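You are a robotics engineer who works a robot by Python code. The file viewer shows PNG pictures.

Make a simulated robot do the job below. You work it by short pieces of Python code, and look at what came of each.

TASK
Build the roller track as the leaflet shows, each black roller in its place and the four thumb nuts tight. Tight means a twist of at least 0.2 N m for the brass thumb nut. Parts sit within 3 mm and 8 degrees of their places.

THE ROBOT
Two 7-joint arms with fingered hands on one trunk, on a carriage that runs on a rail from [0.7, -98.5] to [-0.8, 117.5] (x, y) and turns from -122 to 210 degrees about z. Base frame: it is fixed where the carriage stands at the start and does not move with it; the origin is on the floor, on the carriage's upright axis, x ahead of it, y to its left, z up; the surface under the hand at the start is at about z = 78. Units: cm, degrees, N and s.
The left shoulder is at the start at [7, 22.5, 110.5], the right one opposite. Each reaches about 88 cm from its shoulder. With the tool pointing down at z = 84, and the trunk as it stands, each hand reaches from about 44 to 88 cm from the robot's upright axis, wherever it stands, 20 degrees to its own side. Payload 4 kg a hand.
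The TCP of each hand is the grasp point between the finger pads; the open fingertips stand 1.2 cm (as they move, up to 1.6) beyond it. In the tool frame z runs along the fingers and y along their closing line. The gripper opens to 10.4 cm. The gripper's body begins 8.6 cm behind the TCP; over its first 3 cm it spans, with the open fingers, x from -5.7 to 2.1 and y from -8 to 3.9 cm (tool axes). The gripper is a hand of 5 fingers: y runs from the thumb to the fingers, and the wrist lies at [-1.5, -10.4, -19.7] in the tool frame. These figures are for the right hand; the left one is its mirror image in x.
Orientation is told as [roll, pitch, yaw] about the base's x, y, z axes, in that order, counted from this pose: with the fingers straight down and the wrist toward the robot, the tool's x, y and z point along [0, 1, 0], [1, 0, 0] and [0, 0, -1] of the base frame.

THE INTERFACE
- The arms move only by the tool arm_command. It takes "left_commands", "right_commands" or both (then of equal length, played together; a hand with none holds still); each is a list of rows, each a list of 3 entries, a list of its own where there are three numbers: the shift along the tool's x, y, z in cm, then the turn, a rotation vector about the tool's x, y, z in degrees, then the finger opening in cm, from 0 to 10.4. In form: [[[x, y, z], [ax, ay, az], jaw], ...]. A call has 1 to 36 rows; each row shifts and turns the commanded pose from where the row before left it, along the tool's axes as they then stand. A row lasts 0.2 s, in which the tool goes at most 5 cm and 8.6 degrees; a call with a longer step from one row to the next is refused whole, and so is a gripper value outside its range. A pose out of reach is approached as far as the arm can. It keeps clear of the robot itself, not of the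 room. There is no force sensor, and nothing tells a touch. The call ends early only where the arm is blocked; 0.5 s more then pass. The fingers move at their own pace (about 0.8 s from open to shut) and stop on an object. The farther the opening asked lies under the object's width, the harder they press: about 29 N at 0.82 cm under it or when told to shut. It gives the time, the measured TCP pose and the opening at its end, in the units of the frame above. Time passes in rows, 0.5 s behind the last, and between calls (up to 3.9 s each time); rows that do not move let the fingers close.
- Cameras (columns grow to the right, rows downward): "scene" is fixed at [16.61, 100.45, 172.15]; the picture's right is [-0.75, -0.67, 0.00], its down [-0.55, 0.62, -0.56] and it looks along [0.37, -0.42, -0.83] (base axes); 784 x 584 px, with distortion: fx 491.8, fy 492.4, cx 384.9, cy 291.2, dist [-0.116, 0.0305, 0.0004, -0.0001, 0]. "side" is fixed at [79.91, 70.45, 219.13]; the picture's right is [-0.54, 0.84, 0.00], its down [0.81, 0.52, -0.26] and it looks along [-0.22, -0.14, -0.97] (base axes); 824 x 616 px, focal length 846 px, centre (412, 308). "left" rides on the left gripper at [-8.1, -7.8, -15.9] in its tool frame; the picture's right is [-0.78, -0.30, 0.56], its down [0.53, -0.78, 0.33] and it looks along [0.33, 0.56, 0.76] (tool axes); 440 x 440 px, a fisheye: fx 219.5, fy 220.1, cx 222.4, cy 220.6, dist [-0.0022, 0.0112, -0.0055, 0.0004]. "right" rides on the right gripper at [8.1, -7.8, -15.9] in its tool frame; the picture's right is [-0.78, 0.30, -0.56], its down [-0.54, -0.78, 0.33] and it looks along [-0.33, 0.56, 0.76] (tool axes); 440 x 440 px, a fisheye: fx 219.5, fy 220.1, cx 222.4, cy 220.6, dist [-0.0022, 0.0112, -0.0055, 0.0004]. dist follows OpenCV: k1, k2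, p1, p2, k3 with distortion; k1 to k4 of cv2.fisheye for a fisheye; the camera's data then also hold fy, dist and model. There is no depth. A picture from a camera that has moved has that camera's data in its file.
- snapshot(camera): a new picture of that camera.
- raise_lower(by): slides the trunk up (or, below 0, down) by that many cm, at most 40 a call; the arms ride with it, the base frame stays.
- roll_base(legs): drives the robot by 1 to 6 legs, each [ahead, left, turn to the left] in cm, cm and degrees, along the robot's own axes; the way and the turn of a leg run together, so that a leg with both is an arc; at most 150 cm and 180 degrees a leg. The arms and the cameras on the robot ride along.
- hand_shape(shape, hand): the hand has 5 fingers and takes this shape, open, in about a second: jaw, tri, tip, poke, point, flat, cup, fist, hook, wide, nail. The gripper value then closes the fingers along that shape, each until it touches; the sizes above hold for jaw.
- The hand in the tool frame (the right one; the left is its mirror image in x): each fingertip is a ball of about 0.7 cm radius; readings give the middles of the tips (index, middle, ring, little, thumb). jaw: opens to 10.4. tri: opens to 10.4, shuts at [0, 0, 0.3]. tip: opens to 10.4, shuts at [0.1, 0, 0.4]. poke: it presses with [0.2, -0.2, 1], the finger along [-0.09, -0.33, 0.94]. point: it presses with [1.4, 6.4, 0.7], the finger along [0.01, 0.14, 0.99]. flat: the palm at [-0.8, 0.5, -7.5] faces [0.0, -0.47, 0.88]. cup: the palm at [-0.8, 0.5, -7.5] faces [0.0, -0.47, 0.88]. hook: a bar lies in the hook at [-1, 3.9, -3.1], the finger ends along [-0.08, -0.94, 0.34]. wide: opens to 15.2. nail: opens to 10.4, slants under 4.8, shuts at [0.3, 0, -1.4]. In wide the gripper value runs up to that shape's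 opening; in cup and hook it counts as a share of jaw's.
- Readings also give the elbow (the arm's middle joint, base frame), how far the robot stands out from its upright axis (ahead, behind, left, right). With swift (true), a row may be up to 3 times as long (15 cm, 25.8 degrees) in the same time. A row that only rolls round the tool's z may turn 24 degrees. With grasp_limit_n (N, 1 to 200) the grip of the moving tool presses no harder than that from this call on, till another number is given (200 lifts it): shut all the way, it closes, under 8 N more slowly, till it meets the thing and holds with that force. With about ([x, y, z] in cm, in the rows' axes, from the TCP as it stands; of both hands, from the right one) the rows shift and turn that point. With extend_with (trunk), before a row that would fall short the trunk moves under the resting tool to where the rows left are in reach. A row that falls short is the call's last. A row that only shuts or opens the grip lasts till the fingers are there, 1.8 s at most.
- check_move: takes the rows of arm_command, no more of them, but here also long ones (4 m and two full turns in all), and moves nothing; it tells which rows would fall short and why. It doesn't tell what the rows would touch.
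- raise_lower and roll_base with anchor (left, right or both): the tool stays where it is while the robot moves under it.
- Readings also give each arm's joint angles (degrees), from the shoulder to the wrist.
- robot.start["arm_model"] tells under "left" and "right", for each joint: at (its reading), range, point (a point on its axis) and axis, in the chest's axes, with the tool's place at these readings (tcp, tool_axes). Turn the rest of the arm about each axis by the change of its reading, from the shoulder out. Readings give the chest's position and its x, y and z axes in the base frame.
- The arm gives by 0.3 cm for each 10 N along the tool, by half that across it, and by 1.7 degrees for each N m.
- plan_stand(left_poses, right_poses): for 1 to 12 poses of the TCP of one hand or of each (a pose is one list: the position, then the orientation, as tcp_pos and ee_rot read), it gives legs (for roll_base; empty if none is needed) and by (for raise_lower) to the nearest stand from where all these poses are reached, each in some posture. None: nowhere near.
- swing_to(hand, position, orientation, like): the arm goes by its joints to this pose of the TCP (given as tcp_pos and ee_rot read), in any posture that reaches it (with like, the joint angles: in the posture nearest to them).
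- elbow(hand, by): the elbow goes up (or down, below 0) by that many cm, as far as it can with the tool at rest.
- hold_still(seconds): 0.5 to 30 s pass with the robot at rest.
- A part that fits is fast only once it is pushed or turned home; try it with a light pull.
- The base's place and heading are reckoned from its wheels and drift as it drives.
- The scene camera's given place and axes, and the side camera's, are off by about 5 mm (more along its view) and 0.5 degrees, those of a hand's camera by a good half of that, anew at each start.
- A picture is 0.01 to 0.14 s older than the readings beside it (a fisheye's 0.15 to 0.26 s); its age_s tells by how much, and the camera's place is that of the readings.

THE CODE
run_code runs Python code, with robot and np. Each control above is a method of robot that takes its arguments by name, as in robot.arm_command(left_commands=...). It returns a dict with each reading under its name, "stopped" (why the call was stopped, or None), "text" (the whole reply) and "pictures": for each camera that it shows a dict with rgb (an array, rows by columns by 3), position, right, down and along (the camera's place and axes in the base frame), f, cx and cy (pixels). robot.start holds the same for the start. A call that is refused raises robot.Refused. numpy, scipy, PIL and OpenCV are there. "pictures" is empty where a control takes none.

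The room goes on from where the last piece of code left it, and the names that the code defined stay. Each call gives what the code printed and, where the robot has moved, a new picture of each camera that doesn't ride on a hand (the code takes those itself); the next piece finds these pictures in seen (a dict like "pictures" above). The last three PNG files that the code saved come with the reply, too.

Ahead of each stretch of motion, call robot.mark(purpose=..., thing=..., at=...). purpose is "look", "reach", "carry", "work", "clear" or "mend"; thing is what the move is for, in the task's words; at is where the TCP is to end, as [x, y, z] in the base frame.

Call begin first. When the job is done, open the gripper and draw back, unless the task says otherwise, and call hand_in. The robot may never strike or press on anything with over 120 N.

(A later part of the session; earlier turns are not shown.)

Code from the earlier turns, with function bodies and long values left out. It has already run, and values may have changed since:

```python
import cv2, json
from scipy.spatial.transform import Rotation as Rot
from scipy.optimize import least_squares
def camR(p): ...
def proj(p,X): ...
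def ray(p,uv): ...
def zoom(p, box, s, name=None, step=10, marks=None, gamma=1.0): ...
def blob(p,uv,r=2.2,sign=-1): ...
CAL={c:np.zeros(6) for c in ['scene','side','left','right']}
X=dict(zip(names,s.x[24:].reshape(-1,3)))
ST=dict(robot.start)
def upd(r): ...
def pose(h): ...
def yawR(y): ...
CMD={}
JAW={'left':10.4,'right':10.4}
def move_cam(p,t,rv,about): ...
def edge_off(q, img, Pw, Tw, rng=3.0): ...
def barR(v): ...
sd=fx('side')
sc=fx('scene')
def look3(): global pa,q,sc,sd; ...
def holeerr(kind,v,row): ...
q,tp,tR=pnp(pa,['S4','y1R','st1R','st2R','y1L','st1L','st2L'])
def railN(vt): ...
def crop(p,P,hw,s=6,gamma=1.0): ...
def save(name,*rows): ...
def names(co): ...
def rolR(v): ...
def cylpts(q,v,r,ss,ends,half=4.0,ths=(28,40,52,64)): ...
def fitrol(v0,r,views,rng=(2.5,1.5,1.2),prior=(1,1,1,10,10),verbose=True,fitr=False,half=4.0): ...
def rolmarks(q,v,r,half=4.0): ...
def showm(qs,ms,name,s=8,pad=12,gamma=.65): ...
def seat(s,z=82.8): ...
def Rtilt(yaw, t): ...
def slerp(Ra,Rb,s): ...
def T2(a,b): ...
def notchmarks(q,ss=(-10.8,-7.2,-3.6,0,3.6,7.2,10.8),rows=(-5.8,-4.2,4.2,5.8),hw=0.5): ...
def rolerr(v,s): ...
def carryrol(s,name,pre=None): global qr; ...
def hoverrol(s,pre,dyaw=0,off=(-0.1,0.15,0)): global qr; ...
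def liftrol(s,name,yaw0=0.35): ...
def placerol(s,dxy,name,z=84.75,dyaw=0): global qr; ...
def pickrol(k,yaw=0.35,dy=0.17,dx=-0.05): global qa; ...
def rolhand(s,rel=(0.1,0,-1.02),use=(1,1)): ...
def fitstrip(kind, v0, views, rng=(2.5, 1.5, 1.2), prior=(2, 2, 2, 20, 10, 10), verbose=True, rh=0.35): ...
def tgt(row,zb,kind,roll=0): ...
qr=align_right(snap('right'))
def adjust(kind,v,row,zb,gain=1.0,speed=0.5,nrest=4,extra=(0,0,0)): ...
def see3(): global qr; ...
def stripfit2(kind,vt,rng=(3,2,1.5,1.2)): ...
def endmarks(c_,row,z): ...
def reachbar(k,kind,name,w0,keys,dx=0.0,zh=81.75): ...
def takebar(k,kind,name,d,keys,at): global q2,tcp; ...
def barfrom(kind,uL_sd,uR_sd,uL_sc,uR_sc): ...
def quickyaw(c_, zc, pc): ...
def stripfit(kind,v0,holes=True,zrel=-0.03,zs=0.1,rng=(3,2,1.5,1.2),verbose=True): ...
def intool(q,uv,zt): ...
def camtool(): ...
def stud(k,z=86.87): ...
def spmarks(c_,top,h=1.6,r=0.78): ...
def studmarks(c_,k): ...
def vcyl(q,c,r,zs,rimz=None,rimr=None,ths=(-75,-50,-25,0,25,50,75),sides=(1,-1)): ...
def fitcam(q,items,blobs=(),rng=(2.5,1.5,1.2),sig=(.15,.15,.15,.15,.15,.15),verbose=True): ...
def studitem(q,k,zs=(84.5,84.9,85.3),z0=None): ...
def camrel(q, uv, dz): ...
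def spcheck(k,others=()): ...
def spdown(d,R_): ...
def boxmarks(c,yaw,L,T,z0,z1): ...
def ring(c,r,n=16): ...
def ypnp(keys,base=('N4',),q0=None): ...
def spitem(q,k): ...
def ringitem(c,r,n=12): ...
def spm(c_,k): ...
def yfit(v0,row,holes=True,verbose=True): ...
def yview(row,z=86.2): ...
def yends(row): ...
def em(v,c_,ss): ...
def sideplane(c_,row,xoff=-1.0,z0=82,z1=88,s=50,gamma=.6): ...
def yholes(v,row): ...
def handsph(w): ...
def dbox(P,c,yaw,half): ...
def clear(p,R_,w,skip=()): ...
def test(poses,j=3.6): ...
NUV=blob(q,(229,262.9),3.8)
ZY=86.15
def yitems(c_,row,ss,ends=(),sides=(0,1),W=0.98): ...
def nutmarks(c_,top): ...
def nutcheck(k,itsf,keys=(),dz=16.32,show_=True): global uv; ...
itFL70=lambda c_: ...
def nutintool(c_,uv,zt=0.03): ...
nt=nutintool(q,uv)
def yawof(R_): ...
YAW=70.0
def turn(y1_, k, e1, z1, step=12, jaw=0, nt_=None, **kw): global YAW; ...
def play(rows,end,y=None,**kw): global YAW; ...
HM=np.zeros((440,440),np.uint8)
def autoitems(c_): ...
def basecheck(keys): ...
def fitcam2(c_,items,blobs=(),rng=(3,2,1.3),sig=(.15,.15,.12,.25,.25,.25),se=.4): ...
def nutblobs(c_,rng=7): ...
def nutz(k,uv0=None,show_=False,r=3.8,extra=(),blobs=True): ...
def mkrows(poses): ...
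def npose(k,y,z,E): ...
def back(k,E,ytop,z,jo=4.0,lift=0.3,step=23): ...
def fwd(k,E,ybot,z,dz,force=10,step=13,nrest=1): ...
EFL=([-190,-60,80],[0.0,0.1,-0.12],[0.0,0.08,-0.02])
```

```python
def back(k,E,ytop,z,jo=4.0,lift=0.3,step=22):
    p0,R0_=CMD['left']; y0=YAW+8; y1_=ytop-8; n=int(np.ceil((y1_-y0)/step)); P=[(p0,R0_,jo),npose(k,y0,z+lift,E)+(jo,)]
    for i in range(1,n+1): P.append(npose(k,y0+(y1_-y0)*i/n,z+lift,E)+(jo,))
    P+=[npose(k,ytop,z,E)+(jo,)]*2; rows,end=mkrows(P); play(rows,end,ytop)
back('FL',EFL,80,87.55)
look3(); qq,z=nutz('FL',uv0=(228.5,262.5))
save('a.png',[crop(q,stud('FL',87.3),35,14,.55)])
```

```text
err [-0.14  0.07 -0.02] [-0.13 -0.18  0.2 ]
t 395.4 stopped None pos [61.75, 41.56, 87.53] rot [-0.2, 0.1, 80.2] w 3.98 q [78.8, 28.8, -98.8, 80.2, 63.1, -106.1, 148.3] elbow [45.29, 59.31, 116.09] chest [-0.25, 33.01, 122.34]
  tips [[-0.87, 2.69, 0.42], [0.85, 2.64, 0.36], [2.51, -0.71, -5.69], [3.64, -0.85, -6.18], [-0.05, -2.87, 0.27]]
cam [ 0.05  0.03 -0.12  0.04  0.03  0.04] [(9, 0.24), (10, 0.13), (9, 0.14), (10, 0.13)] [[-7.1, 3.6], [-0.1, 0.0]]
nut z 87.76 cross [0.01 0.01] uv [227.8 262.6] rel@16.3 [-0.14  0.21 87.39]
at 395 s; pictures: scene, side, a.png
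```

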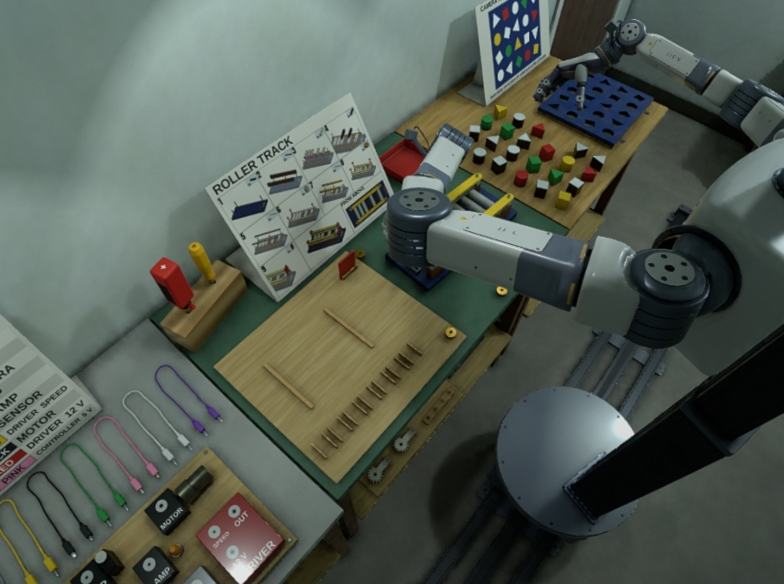

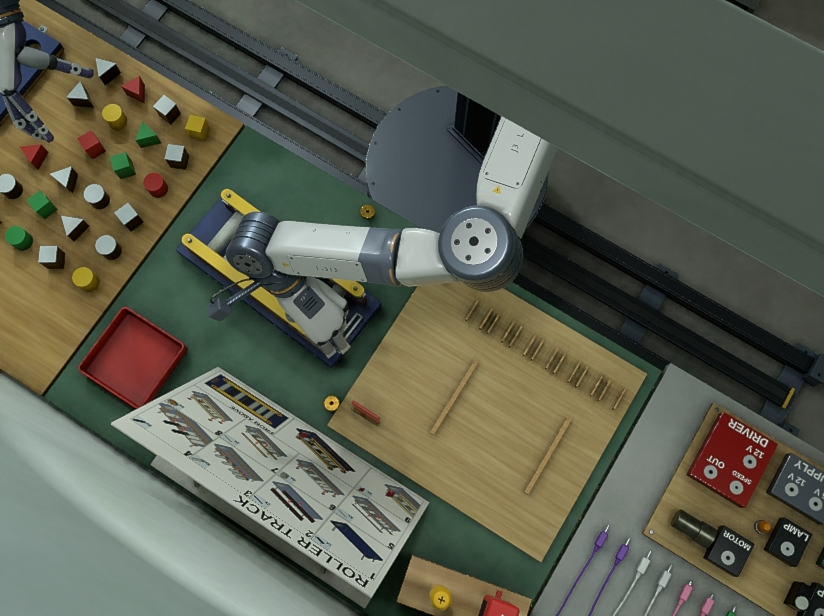

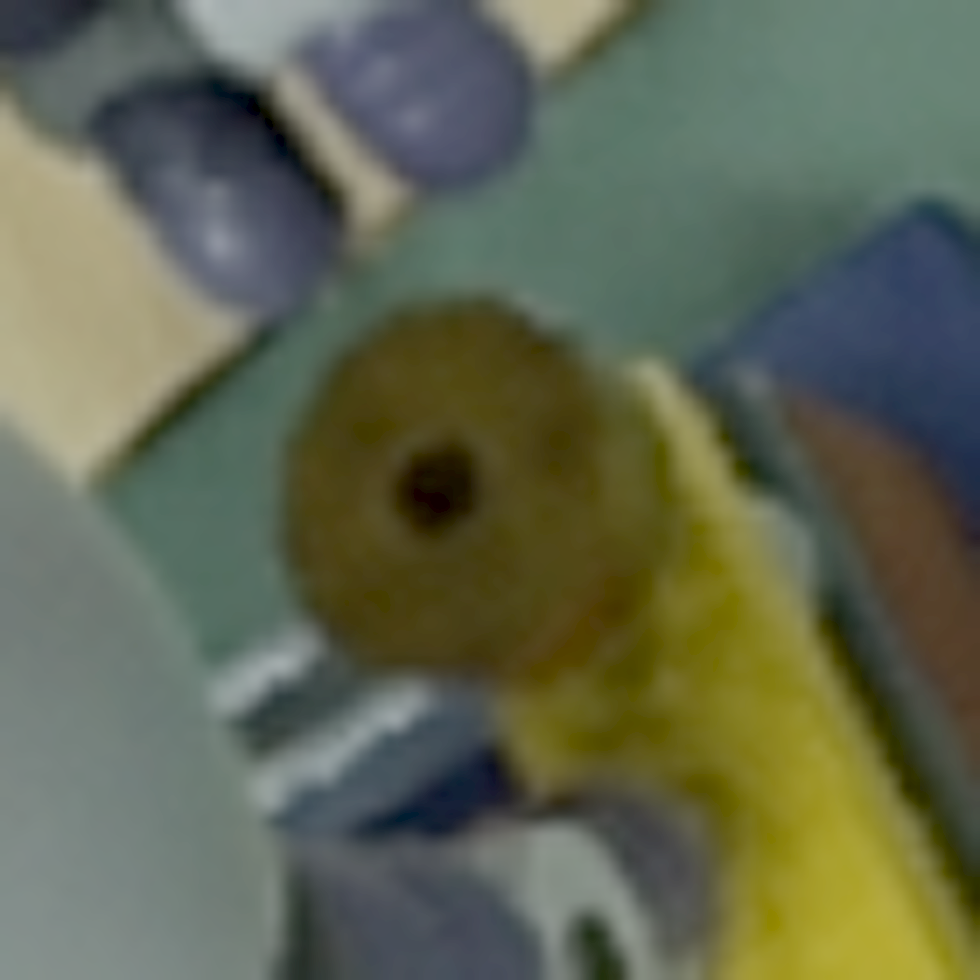

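```python
fwd('FL',EFL,-190,87.55,0.07,force=10,nrest=2)
exFL=lambda: yitems(q,'F',[],ends=[(1,[-40,-20,0,20,40,60])])
X.pop('N2x',None)
see3(); qq,z=nutz('FL',uv0=(228,262.7),show_=True,extra=exFL())
save('a.png',[crop(q,stud('FL',87.3),30,14,.55),crop(qr,stud('FL',87),20,21,.6)])
```

```text
err [-0.25 -0.66  0.13] [-0.85  0.35  0.  ]
t 401.1 stopped None pos [61.68, 40.69, 87.61] rot [0.9, -0.2, 170.0] w 0.64 q [81.1, 19.5, -105.1, 40.2, 114.8, -105.5, -155.3] elbow [45.93, 53.98, 116.91] chest [-0.32, 32.96, 122.38]
  tips [[-0.9, 1.44, 0.48], [0.87, 0.34, 0.09], [2.55, -0.38, -6.63], [3.69, -0.6, -7.17], [0.23, -0.89, 0.29]]
right shift [[-0.4099999964237213, -0.10999999940395355], [-0.8899999856948853, -0.5], [-1.0199999809265137, -0.4099999964237213]]
cam [ 0.22  0.01 -0.04 -0.04  0.38  0.26] [(1, 0.23), (7, 0.13), (5, 0.38)] [[-4.2, -5.3], [-0.2, -3.0]]
nut z 88.85 cross [ 0.41 -0.54] uv [222.4 261.9] rel@16.3 [-0.46 -1.21 87.38]
at 401 s; pictures: scene, side, b.png, a.png
```

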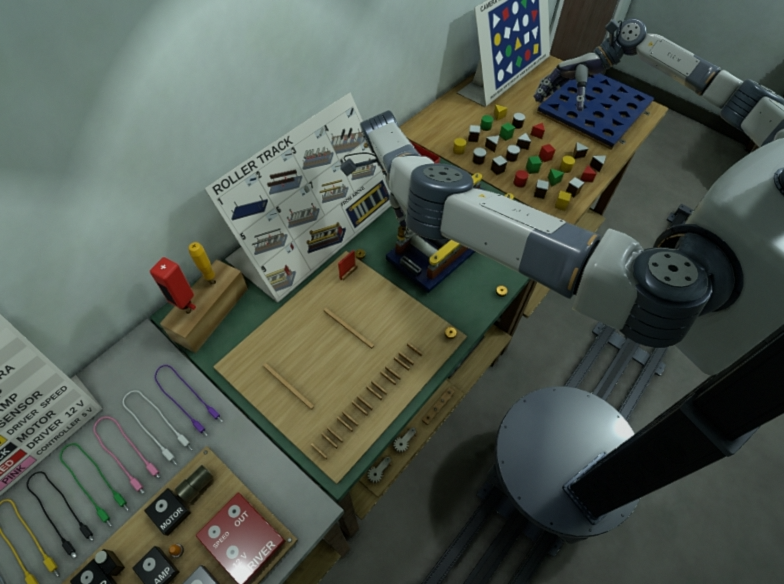

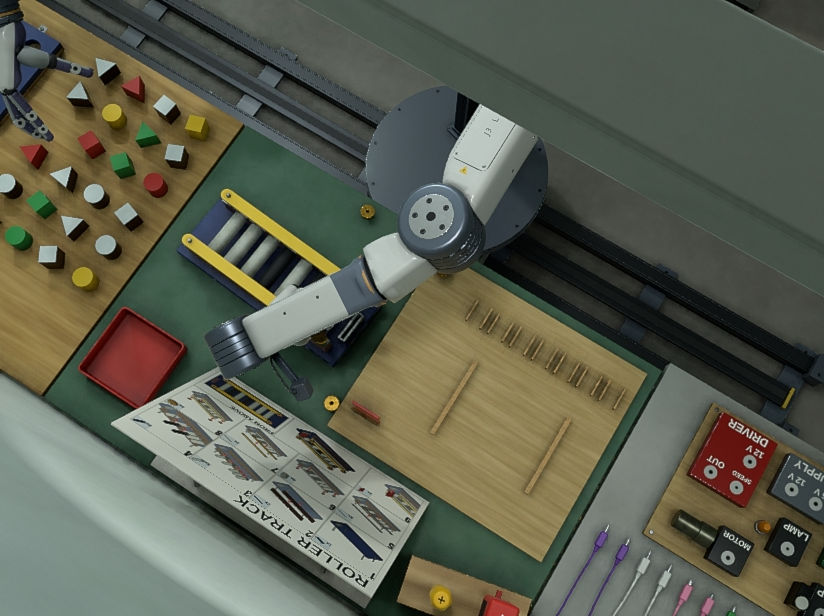

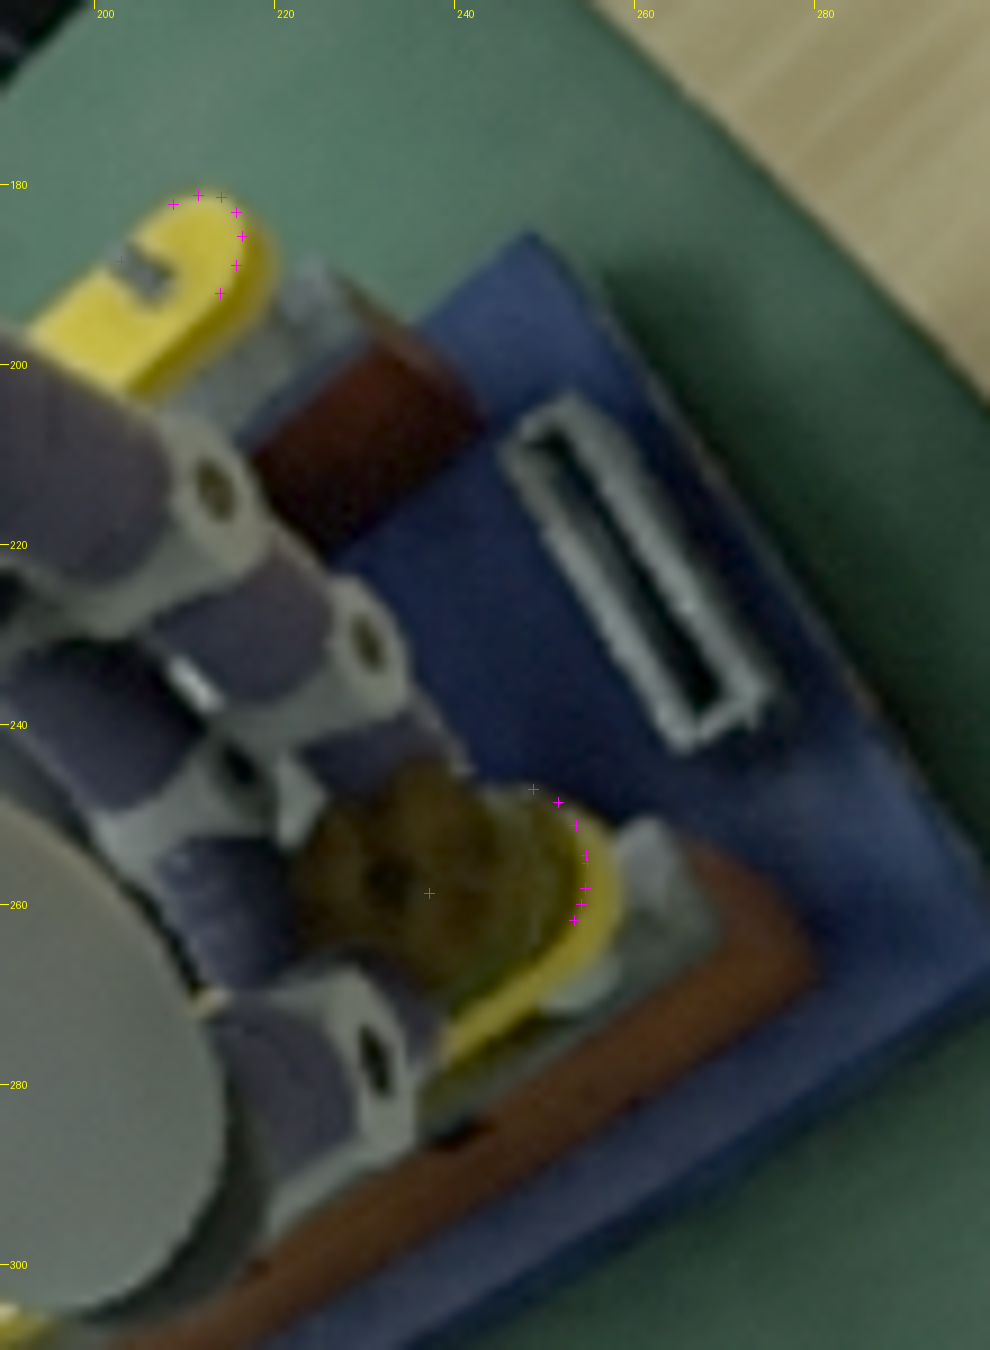

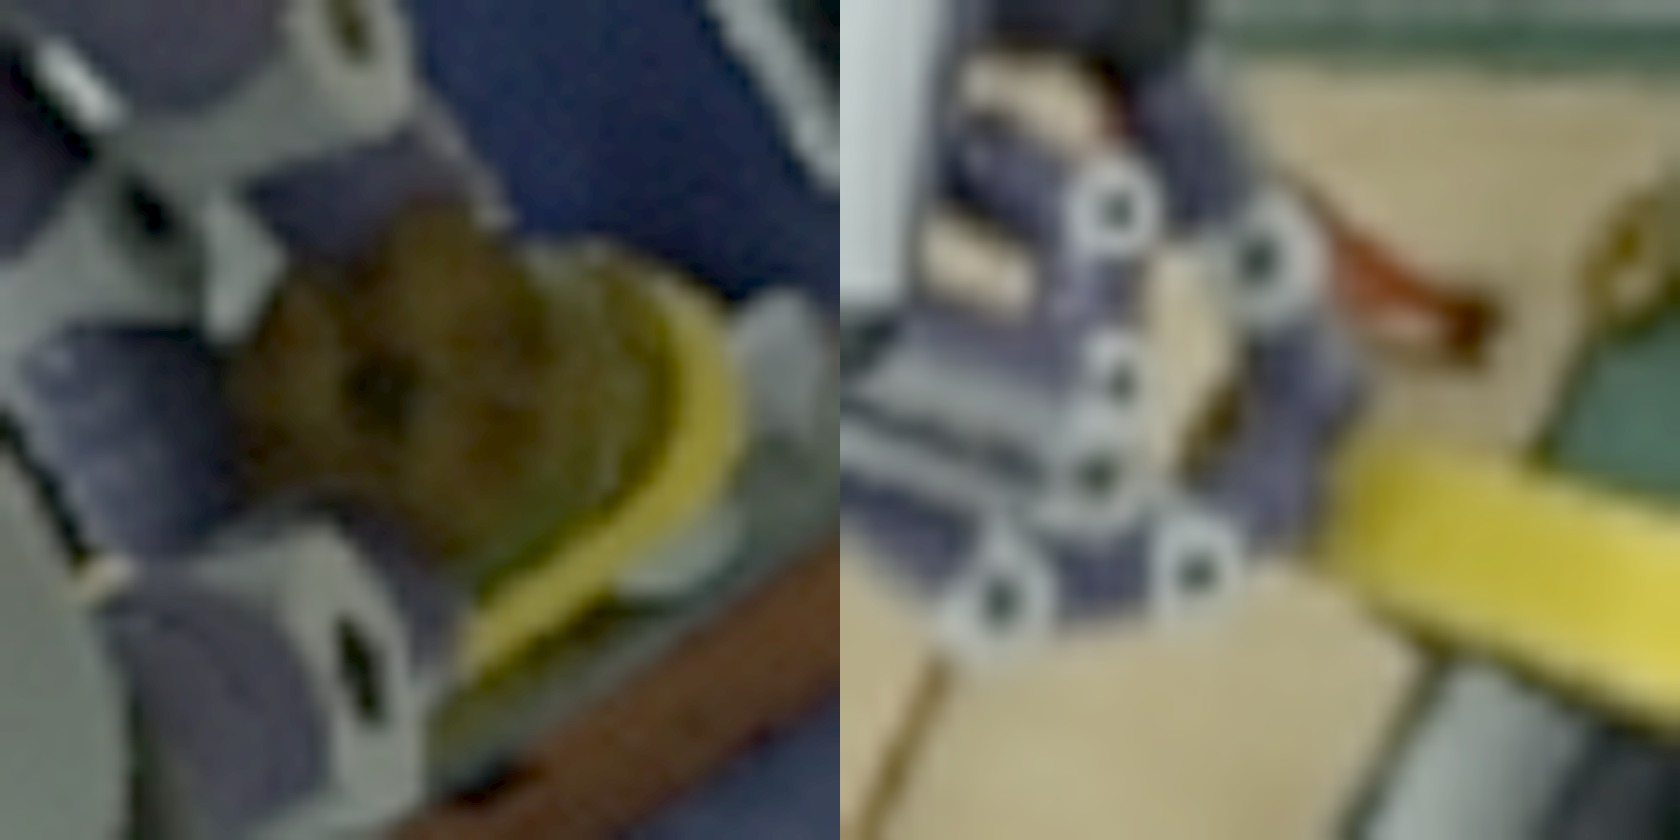

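```python
robot.mark(purpose='mend',thing='brass thumb nut',at=stud('FL',87.8).tolist())
p0,R0_=CMD['left']; rows,end=mkrows([(p0,R0_,4.2),(p0+[0,0,.3],R0_,4.2),(p0+[0,0,.3],R0_,4.2)]); play(rows,end)
see3(); qq,z=nutz('FL',uv0=(229,263),show_=True,extra=exFL())
save('a.png',[crop(q,stud('FL',87.3),30,14,.55),crop(qr,stud('FL',87),15,28,.6)],[crop(sc,stud('FL',87),15,28,.6),crop(sd,stud('FL',87),15,28,.6)])
```

```text
err [0.   0.24 0.09] [-0.1   0.02  0.1 ]
t 402.7 stopped None pos [61.93, 41.59, 87.87] rot [0.1, 0.0, 170.1] w 4.31 q [81.5, 20.2, -105.0, 41.1, 114.1, -105.8, -154.6] elbow [45.86, 54.16, 117.22] chest [-0.28, 33.13, 122.4]
  tips [[-0.76, 2.8, 0.5], [0.89, 2.85, 0.35], [2.56, -0.68, -5.52], [3.68, -0.81, -6.13], [0.02, -2.95, 0.28]]
right shift [[-0.4399999976158142, -0.009999999776482582], [-0.6399999856948853, -0.019999999552965164], [-0.7300000190734863, 0.07000000029802322]]
cam [ 0.08 -0.12  0.09  0.11  0.01  0.79] [(1, 0.05), (6, 0.15)] [[0.0, -6.0], [0.1, -0.1]]
nut z 88.32 cross [-0.03  0.04] uv [226.9 260.3] rel@16.3 [-0.19 -0.08 88.03]
at 403 s; pictures: scene, side, b.png, a.png
```

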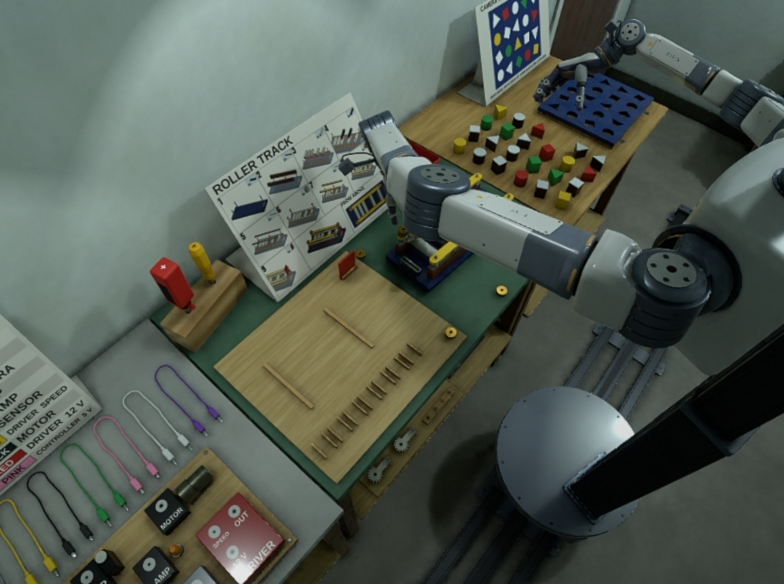

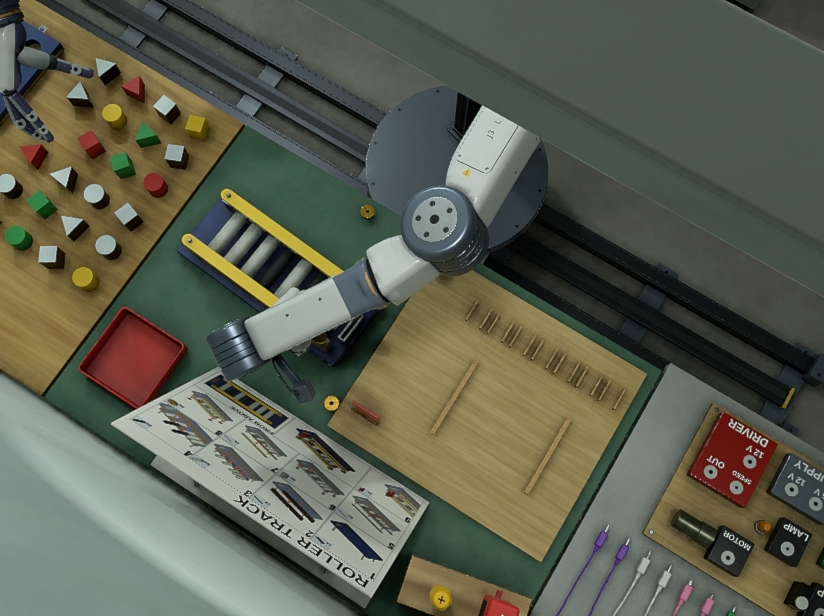

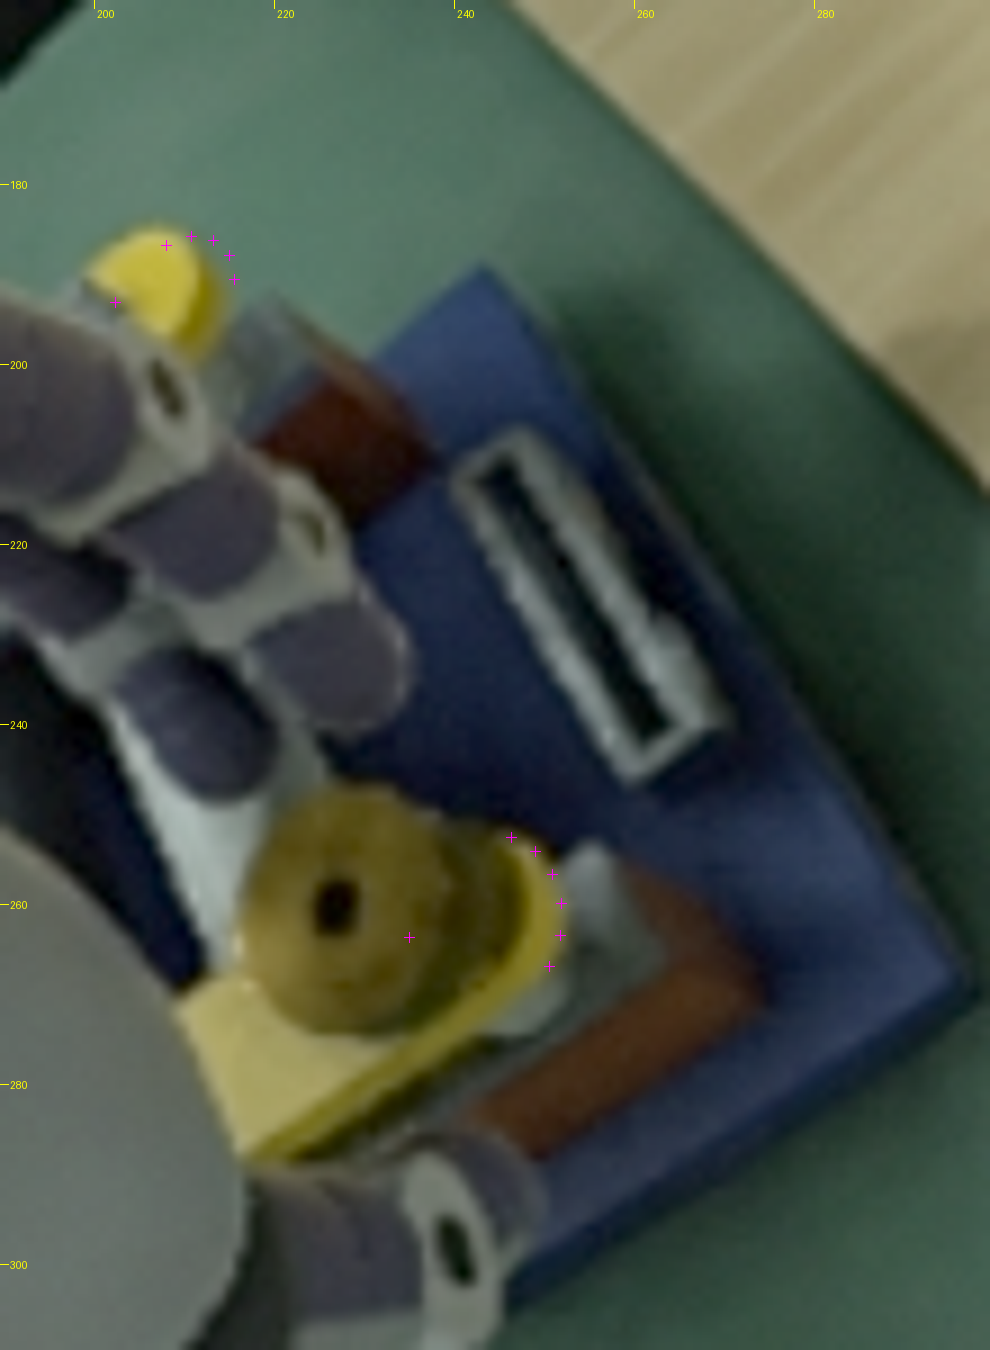

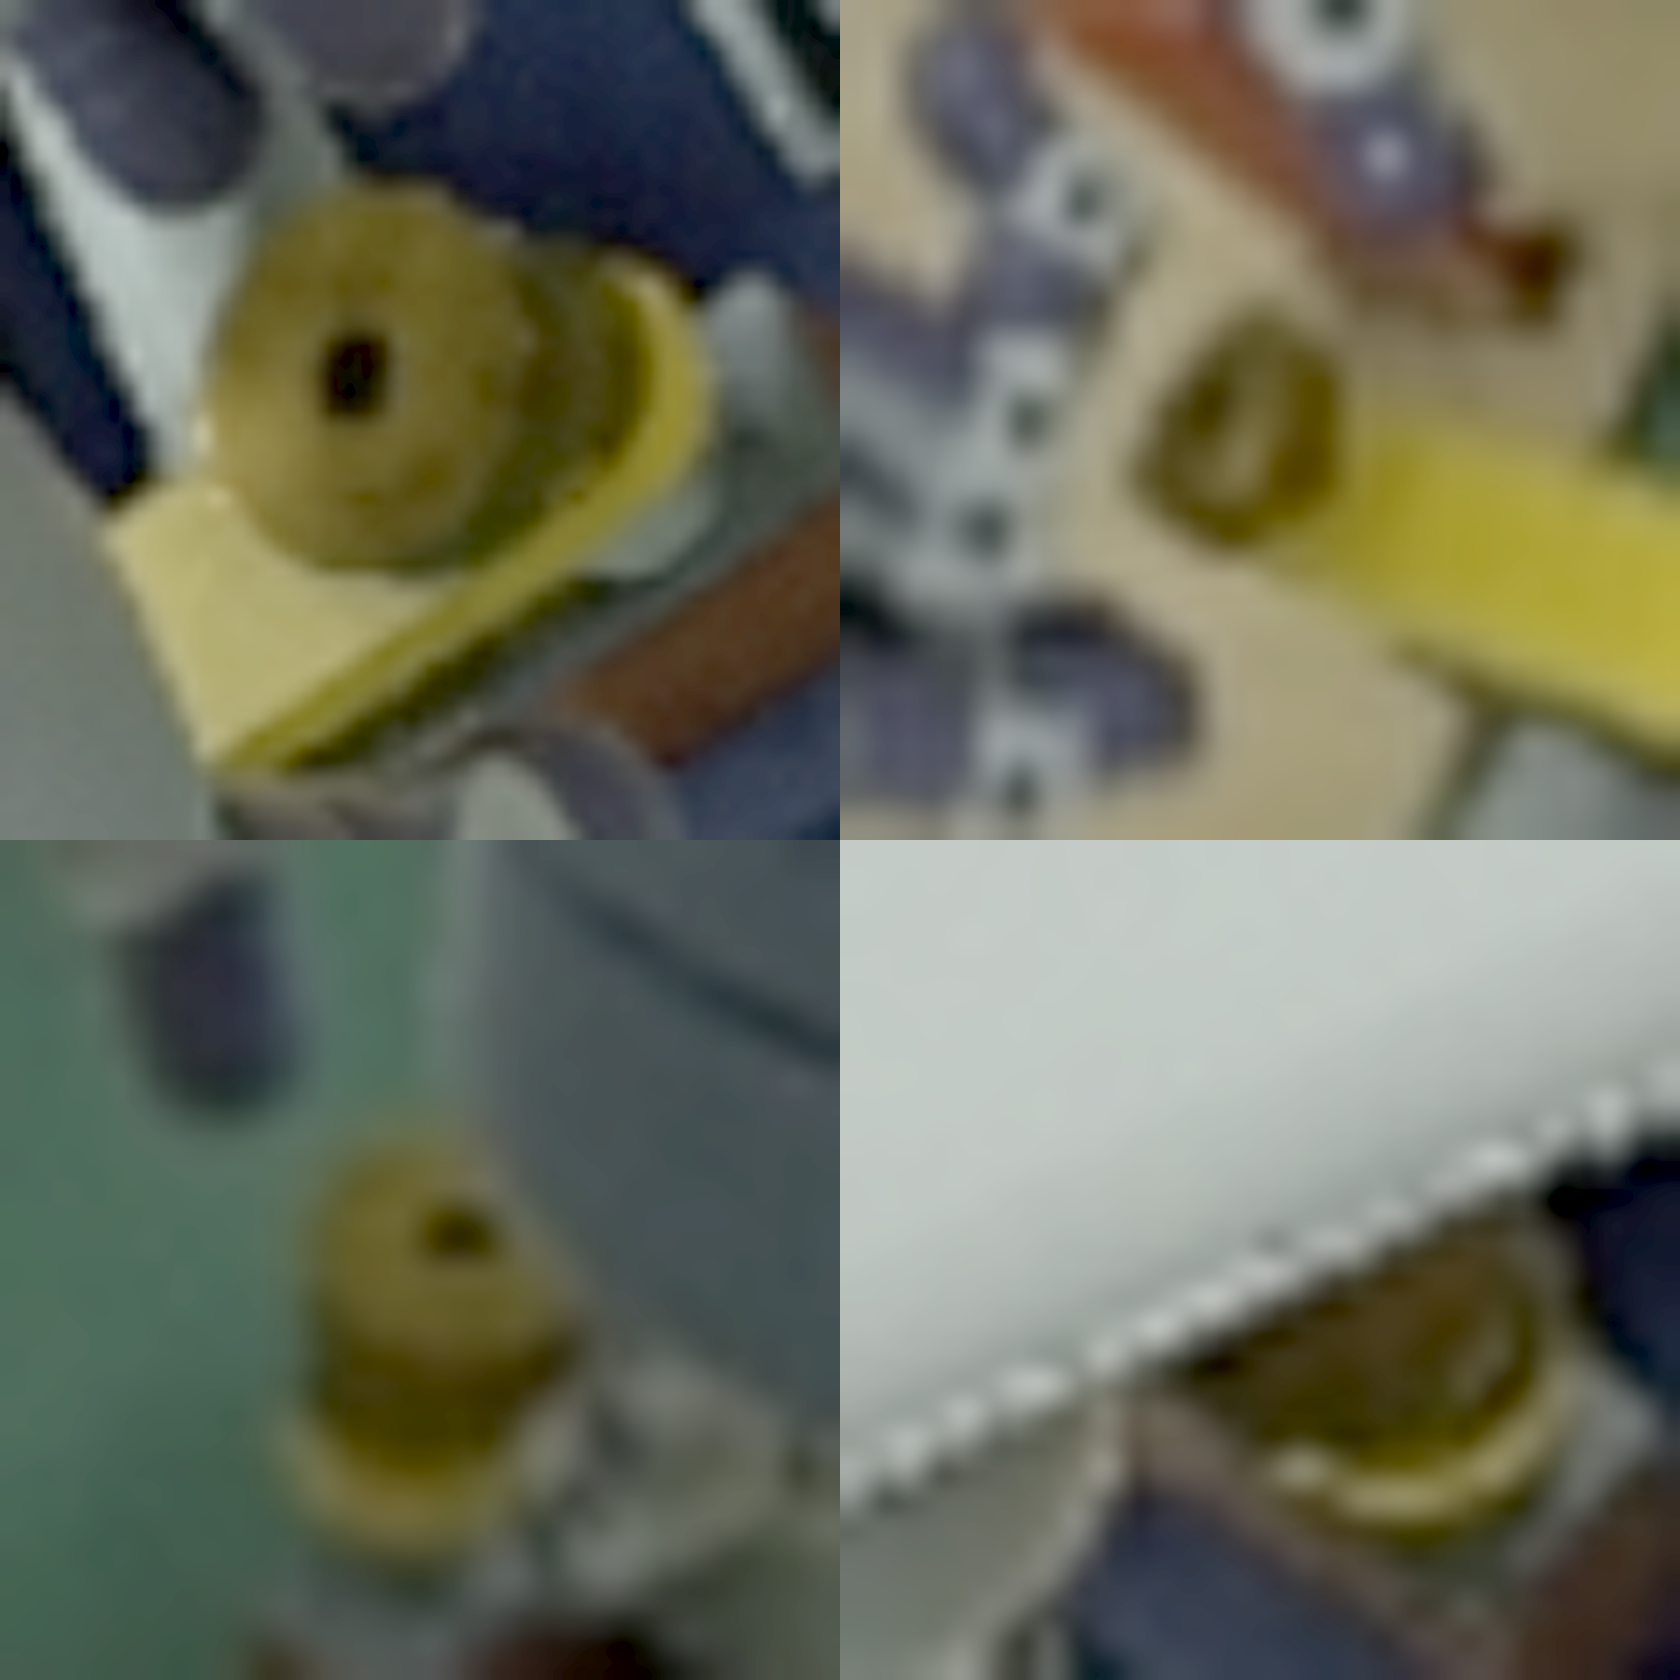

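```python
def axisz(c_,u,k):
    d=ray(c_,u); o=c_['position']; s=stud(k); t=((s-o)[:2]@d[:2])/(d[:2]@d[:2]); P=o+t*d; return P[2].round(2),(P-s)[:2].round(2)
u=blob(sc,proj(sc,stud('FL',87.5)),2.2); print('scene',u,axisz(sc,u,'FL'))
# hand camera: tie it to the NL stud tip, N4 and the guide end by hand-picked start
def coarse(c_,its,rr=6):
    g=cv2.GaussianBlur(c_['rgb'].astype(np.float32),(0,0),.7); best=None
    Ps=np.vstack([a for a,b in its]); Ts=np.vstack([b for a,b in its]); u=proj(c_,Ps); t=proj(c_,Ps+.05*Ts)-u; n=np.c_[-t[:,1],t[:,0]]/np.linalg.norm(t,axis=1)[:,None]
    return u,n
v=tgt('F',ZY-.6,'yellow'); R_=barR(v); th=np.radians([-40,-20,0,20,40,60,80,90])
top_e=v[:3]+np.c_[.98*np.sin(th),14+.98*np.cos(th),0*th]@R_.T
side_e=v[:3]+np.array([[.98,s_,0] for s_ in (13,12,11,10.5)])@R_.T
for dv in ([0,0,0,0,0,0],):
    qq=fitcam2(q,[(np.vstack([top_e,top_e-[0,0,.6]]),np.vstack([np.c_[np.cos(th),-np.sin(th),0*th]@R_.T]*2)),(np.vstack([side_e,side_e-[0,0,.6]]),np.tile(R_[:,1],(8,1)))]+yitems(q,'N',[],ends=[(1,[-60,-40,-20,0,20,40])]),[(stud('NL'),np.array([199.6,192.2])),(X['N4'],nutblobs(q)[-1][1])],rng=(1.5,1.2),sig=(.25,.25,.15,.25,.25,1.))
u=blob(q,(227,260.3),3.8); print('hand',u,axisz(qq,u,'FL'))
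zoom(q,(205,240,265,295),18,'b.png',step=10,gamma=.6,marks=proj(qq,np.vstack([top_e,top_e-[0,0,.6],side_e,side_e-[0,0,.6],ring(stud('FL',axisz(qq,u,'FL')[0]),1.2,12)])))
```

```text
scene [402.9  228.69] (np.float64(87.53), array([-0.1 , -0.07]))
cam [ 0.19 -0.05 -0.24 -0.02  0.2   0.41] [(7, 0.2), (7, 0.35), (2, 0.31)] [[0.0, 0.1], [-0.7, -1.1]]
hand [226.85 260.25] (np.float64(87.81), array([-0.03,  0.04]))
at 403 s; pictures: b.png
```

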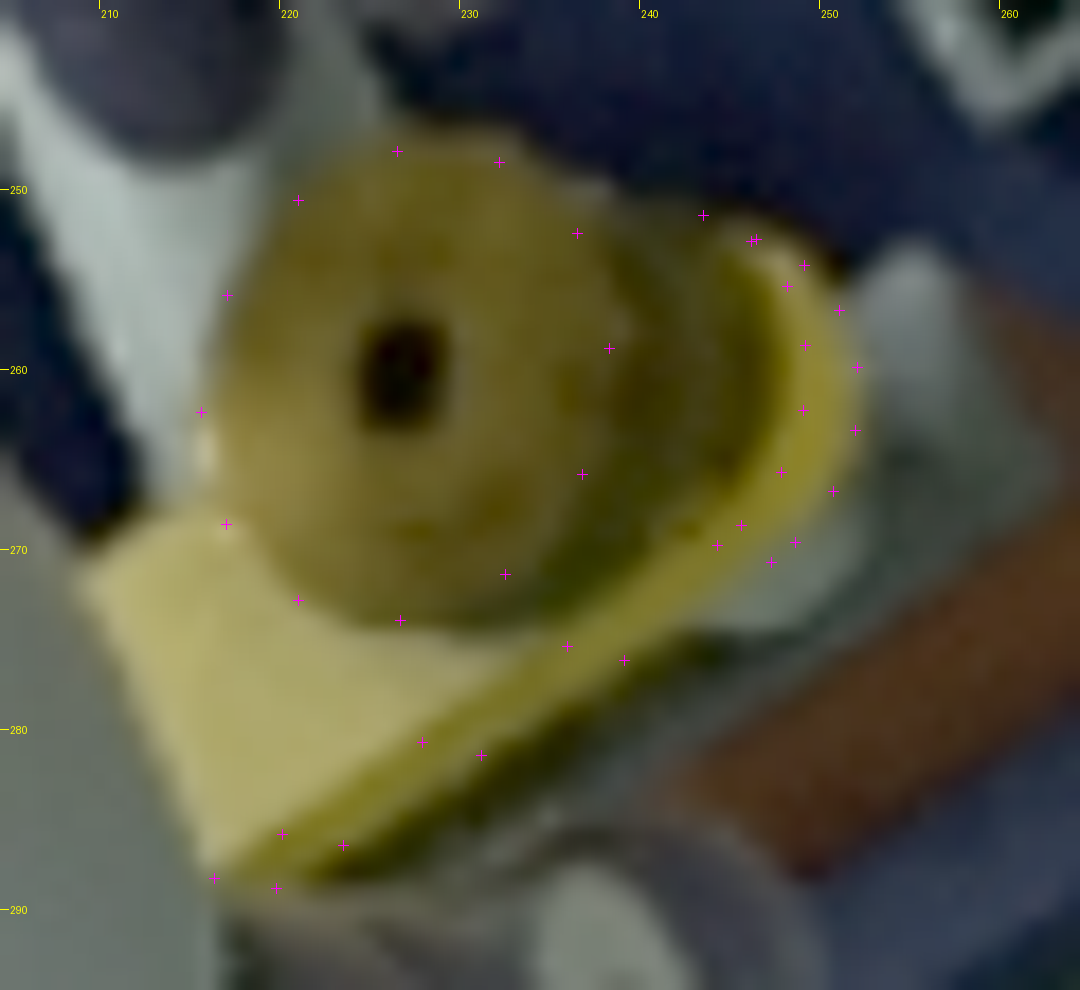

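```python
robot.mark(purpose='work',thing='brass thumb nut',at=stud('FL',87.55).tolist())
def state(tag=''):
    p,R_=pose('left'); e=p-CMD['left'][0]; rv=np.degrees(Rot.from_matrix(R_@CMD['left'][1].T).as_rotvec()); t=np.array(ST['left_fingertips'])[[0,1,4]]
    print(tag,'yaw',YAW,'err tool',(CMD['left'][1].T@e).round(2),'rot',rv.round(2),'w',ST['left_grip_width'],'tips',t[:,:2].round(2).tolist())
def play(rows,end,y=None,**kw):
    global YAW
    r=upd(robot.arm_command(left_commands=rows,**kw)); CMD['left']=end; JAW['left']=rows[-1][2]
    if y is not None: YAW=y
    if r['stopped']: print('STOPPED',r['text'])
    state('t %.1f'%ST['clock'])
def twist(k,E,ybot,z,J,step=13,nrest=1,close=False,**kw):
    p0,R0_=CMD['left']; n=int(np.ceil((YAW-ybot)/step)); P=[(p0,R0_,J)] if close else []
    z0=p0[2]
    for i in range(1,n+1): P.append(npose(k,YAW+(ybot-YAW)*i/n,z0+(z-z0)*i/n,E)+(J,))
    P+=[P[-1]]*nrest
    rows,end=mkrows(P); play(rows,end,ybot,**kw)
EFL=([-190,-60,80],[0.0,0.1,-0.05],[-0.05,0.08,-0.05])
back('FL',EFL,40,87.6,jo=4.2,lift=.25)
look3(); u0=blob(q,(228.5,263),3.8); print(u0,nutintool(q,u0,0.0)); a0=crop(q,pose('left')[0],30,10,.55)
rows,end=mkrows([CMD['left']+(1.55,)]*2); play(rows,end,grasp_limit_n=200)
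look3(); u1=blob(q,u0,3.8); print(u1); a1=crop(q,pose('left')[0],30,10,.55)
twist('FL',EFL,10,87.6,1.55,step=10,nrest=2)
look3(); u2=blob(q,u1,3.8); print(u2); a2=crop(q,pose('left')[0],30,10,.55)
save('a.png',[a0,a1,a2])
```

```text
t 406.4 yaw 40 err tool [0.02 0.11 0.12] rot [ 0.21 -0.09  0.2 ] w 4.28 tips [[-0.76, 2.8], [0.94, 2.77], [0.02, -2.95]]
[225.18 266.6 ] [ 0.4  -0.21  0.  ]
t 407.9 yaw 40 err tool [-0.03 -0.12 -0.02] rot [ 0.21 -0.09  0.1 ] w 1.68 tips [[-0.75, 1.21], [0.92, 1.4], [-0.08, -1.79]]
[224.73 264.55]
t 409.4 yaw 10 err tool [-0.02 -0.24  0.09] rot [0.3  0.05 0.1 ] w 1.83 tips [[-0.91, 1.2], [0.85, 1.31], [-0.12, -1.92]]
[225.57 265.45]
at 409 s; pictures: scene, side, a.png
```

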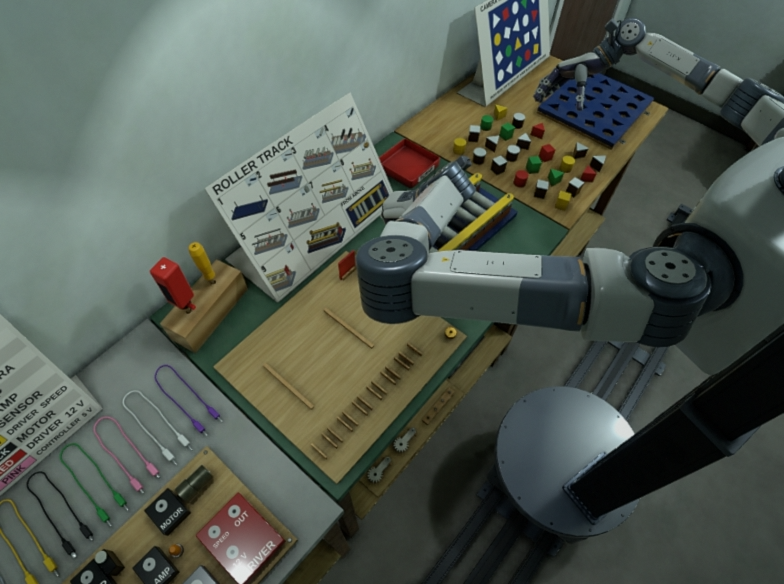

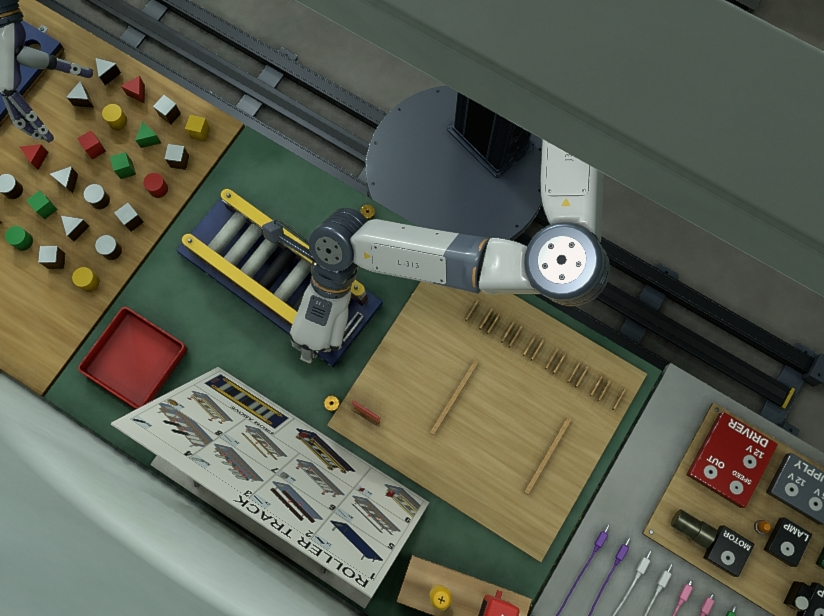

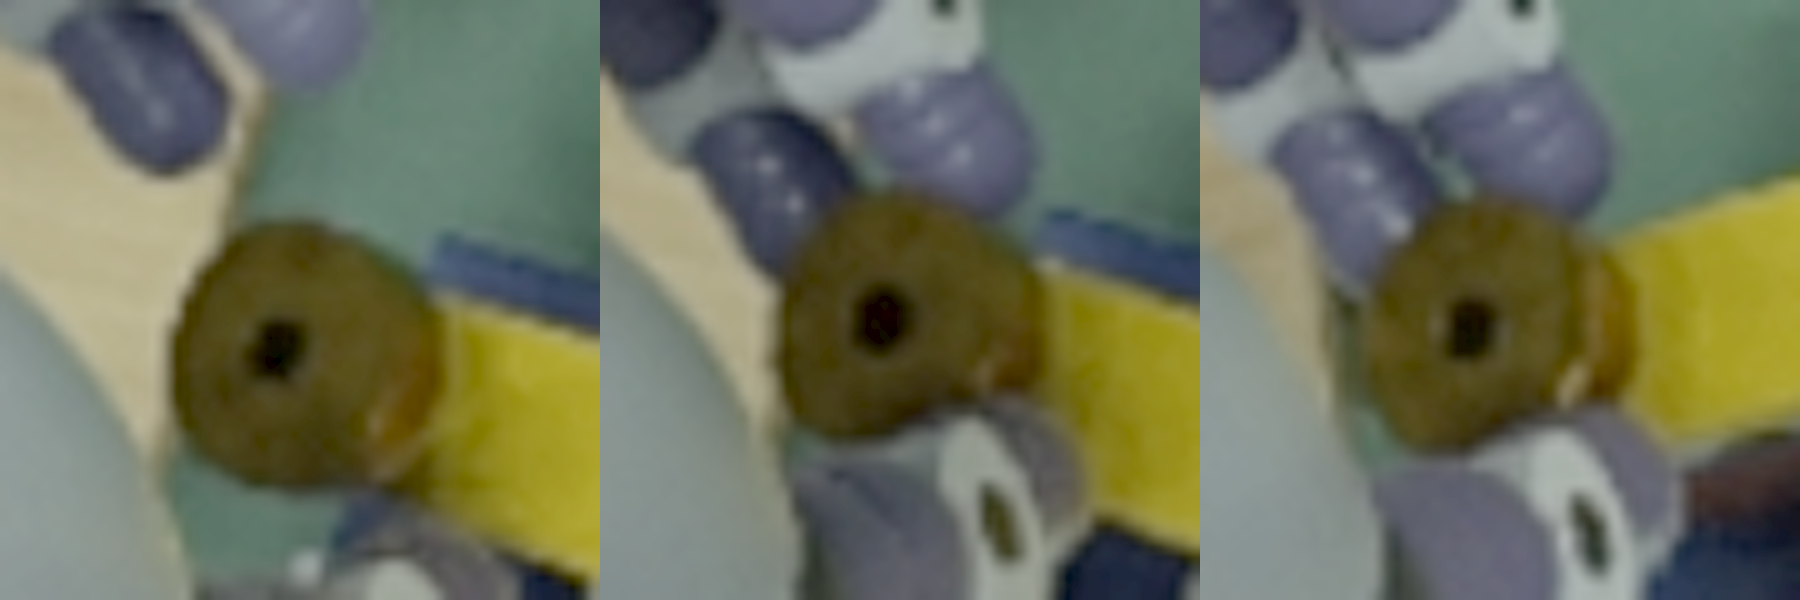

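```python
see3()
for row,ss_,en in (('F',[-13,-11,-9,-7,-5,-3,0,3,5],(-1,)),('N',[-13,-11,-9,-7,13],(-1,1))):
    v=fitstrip('yellow',tgt(row,ZY-.6,'yellow'),[(sd,(),(),ss_,en)],prior=(2,2,.01,.1,.05,10),rng=(4,2,1.5)); print(holeerr('yellow',v,row))
qq,z=nutz('FL',uv0=u2,show_=False)
def truetcp(qq):
    Rt_=camR(qq).T@camR(q)@pose('left')[1]
    return qq['position']-Rt_@(np.array([-8.1,-7.8,-15.9])+(camR(q)@pose('left')[1]).T@CAL['left'][:3])
print(truetcp(qq),CMD['left'][0],pose('left')[0])
zoom(q,(100,100,440,440),4,'b.png',step=50,gamma=.65,marks=np.vstack([proj(qq,a) for a,b in autoitems(q)]+[proj(qq,np.array([stud(k_) for k_ in ('NL','FL','NR','FR')]))]))
save('a.png',[crop(sd,stud(k,86.2),12,20,.8) for k in ('FR','NR','NL')])
```

```text
right shift [[-0.2800000011920929, -0.20999999344348907], [-0.5699999928474426, -0.25999999046325684], [-0.6499999761581421, -0.17000000178813934]]
bar [60.86 27.94 86.15 -0.    0.   -3.85] holes [] [{'a': (9, 0.03), 'b': (9, -0.0), 'end': (5, -0.01)}]
{'L': array([-0.29,  0.03, 85.55]), 'R': array([-0.04,  0.01, 85.55])}
bar [50.85 28.64 86.15  0.    0.01 -4.04] holes [] [{'a': (5, -0.15), 'b': (5, 0.23), 'end': (10, 0.03)}]
{'L': array([-0.28, -0.04, 85.55]), 'R': array([-0.12, -0.05, 85.55])}
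cam [ 0.25 -0.2  -0.08  0.23 -0.06 -0.24] [(11, 0.35), (12, 0.2), (10, 0.2), (11, 0.21), (7, 0.09)] []
nut z 87.71 cross [-0.05  0.03] uv [225.6 265.5] rel@16.3 [ 0.06  0.19 87.44]
[62.26 41.24 87.52] [62.18 41.47 87.6 ] [61.95 41.41 87.51]
at 409 s; pictures: b.png, a.png
```

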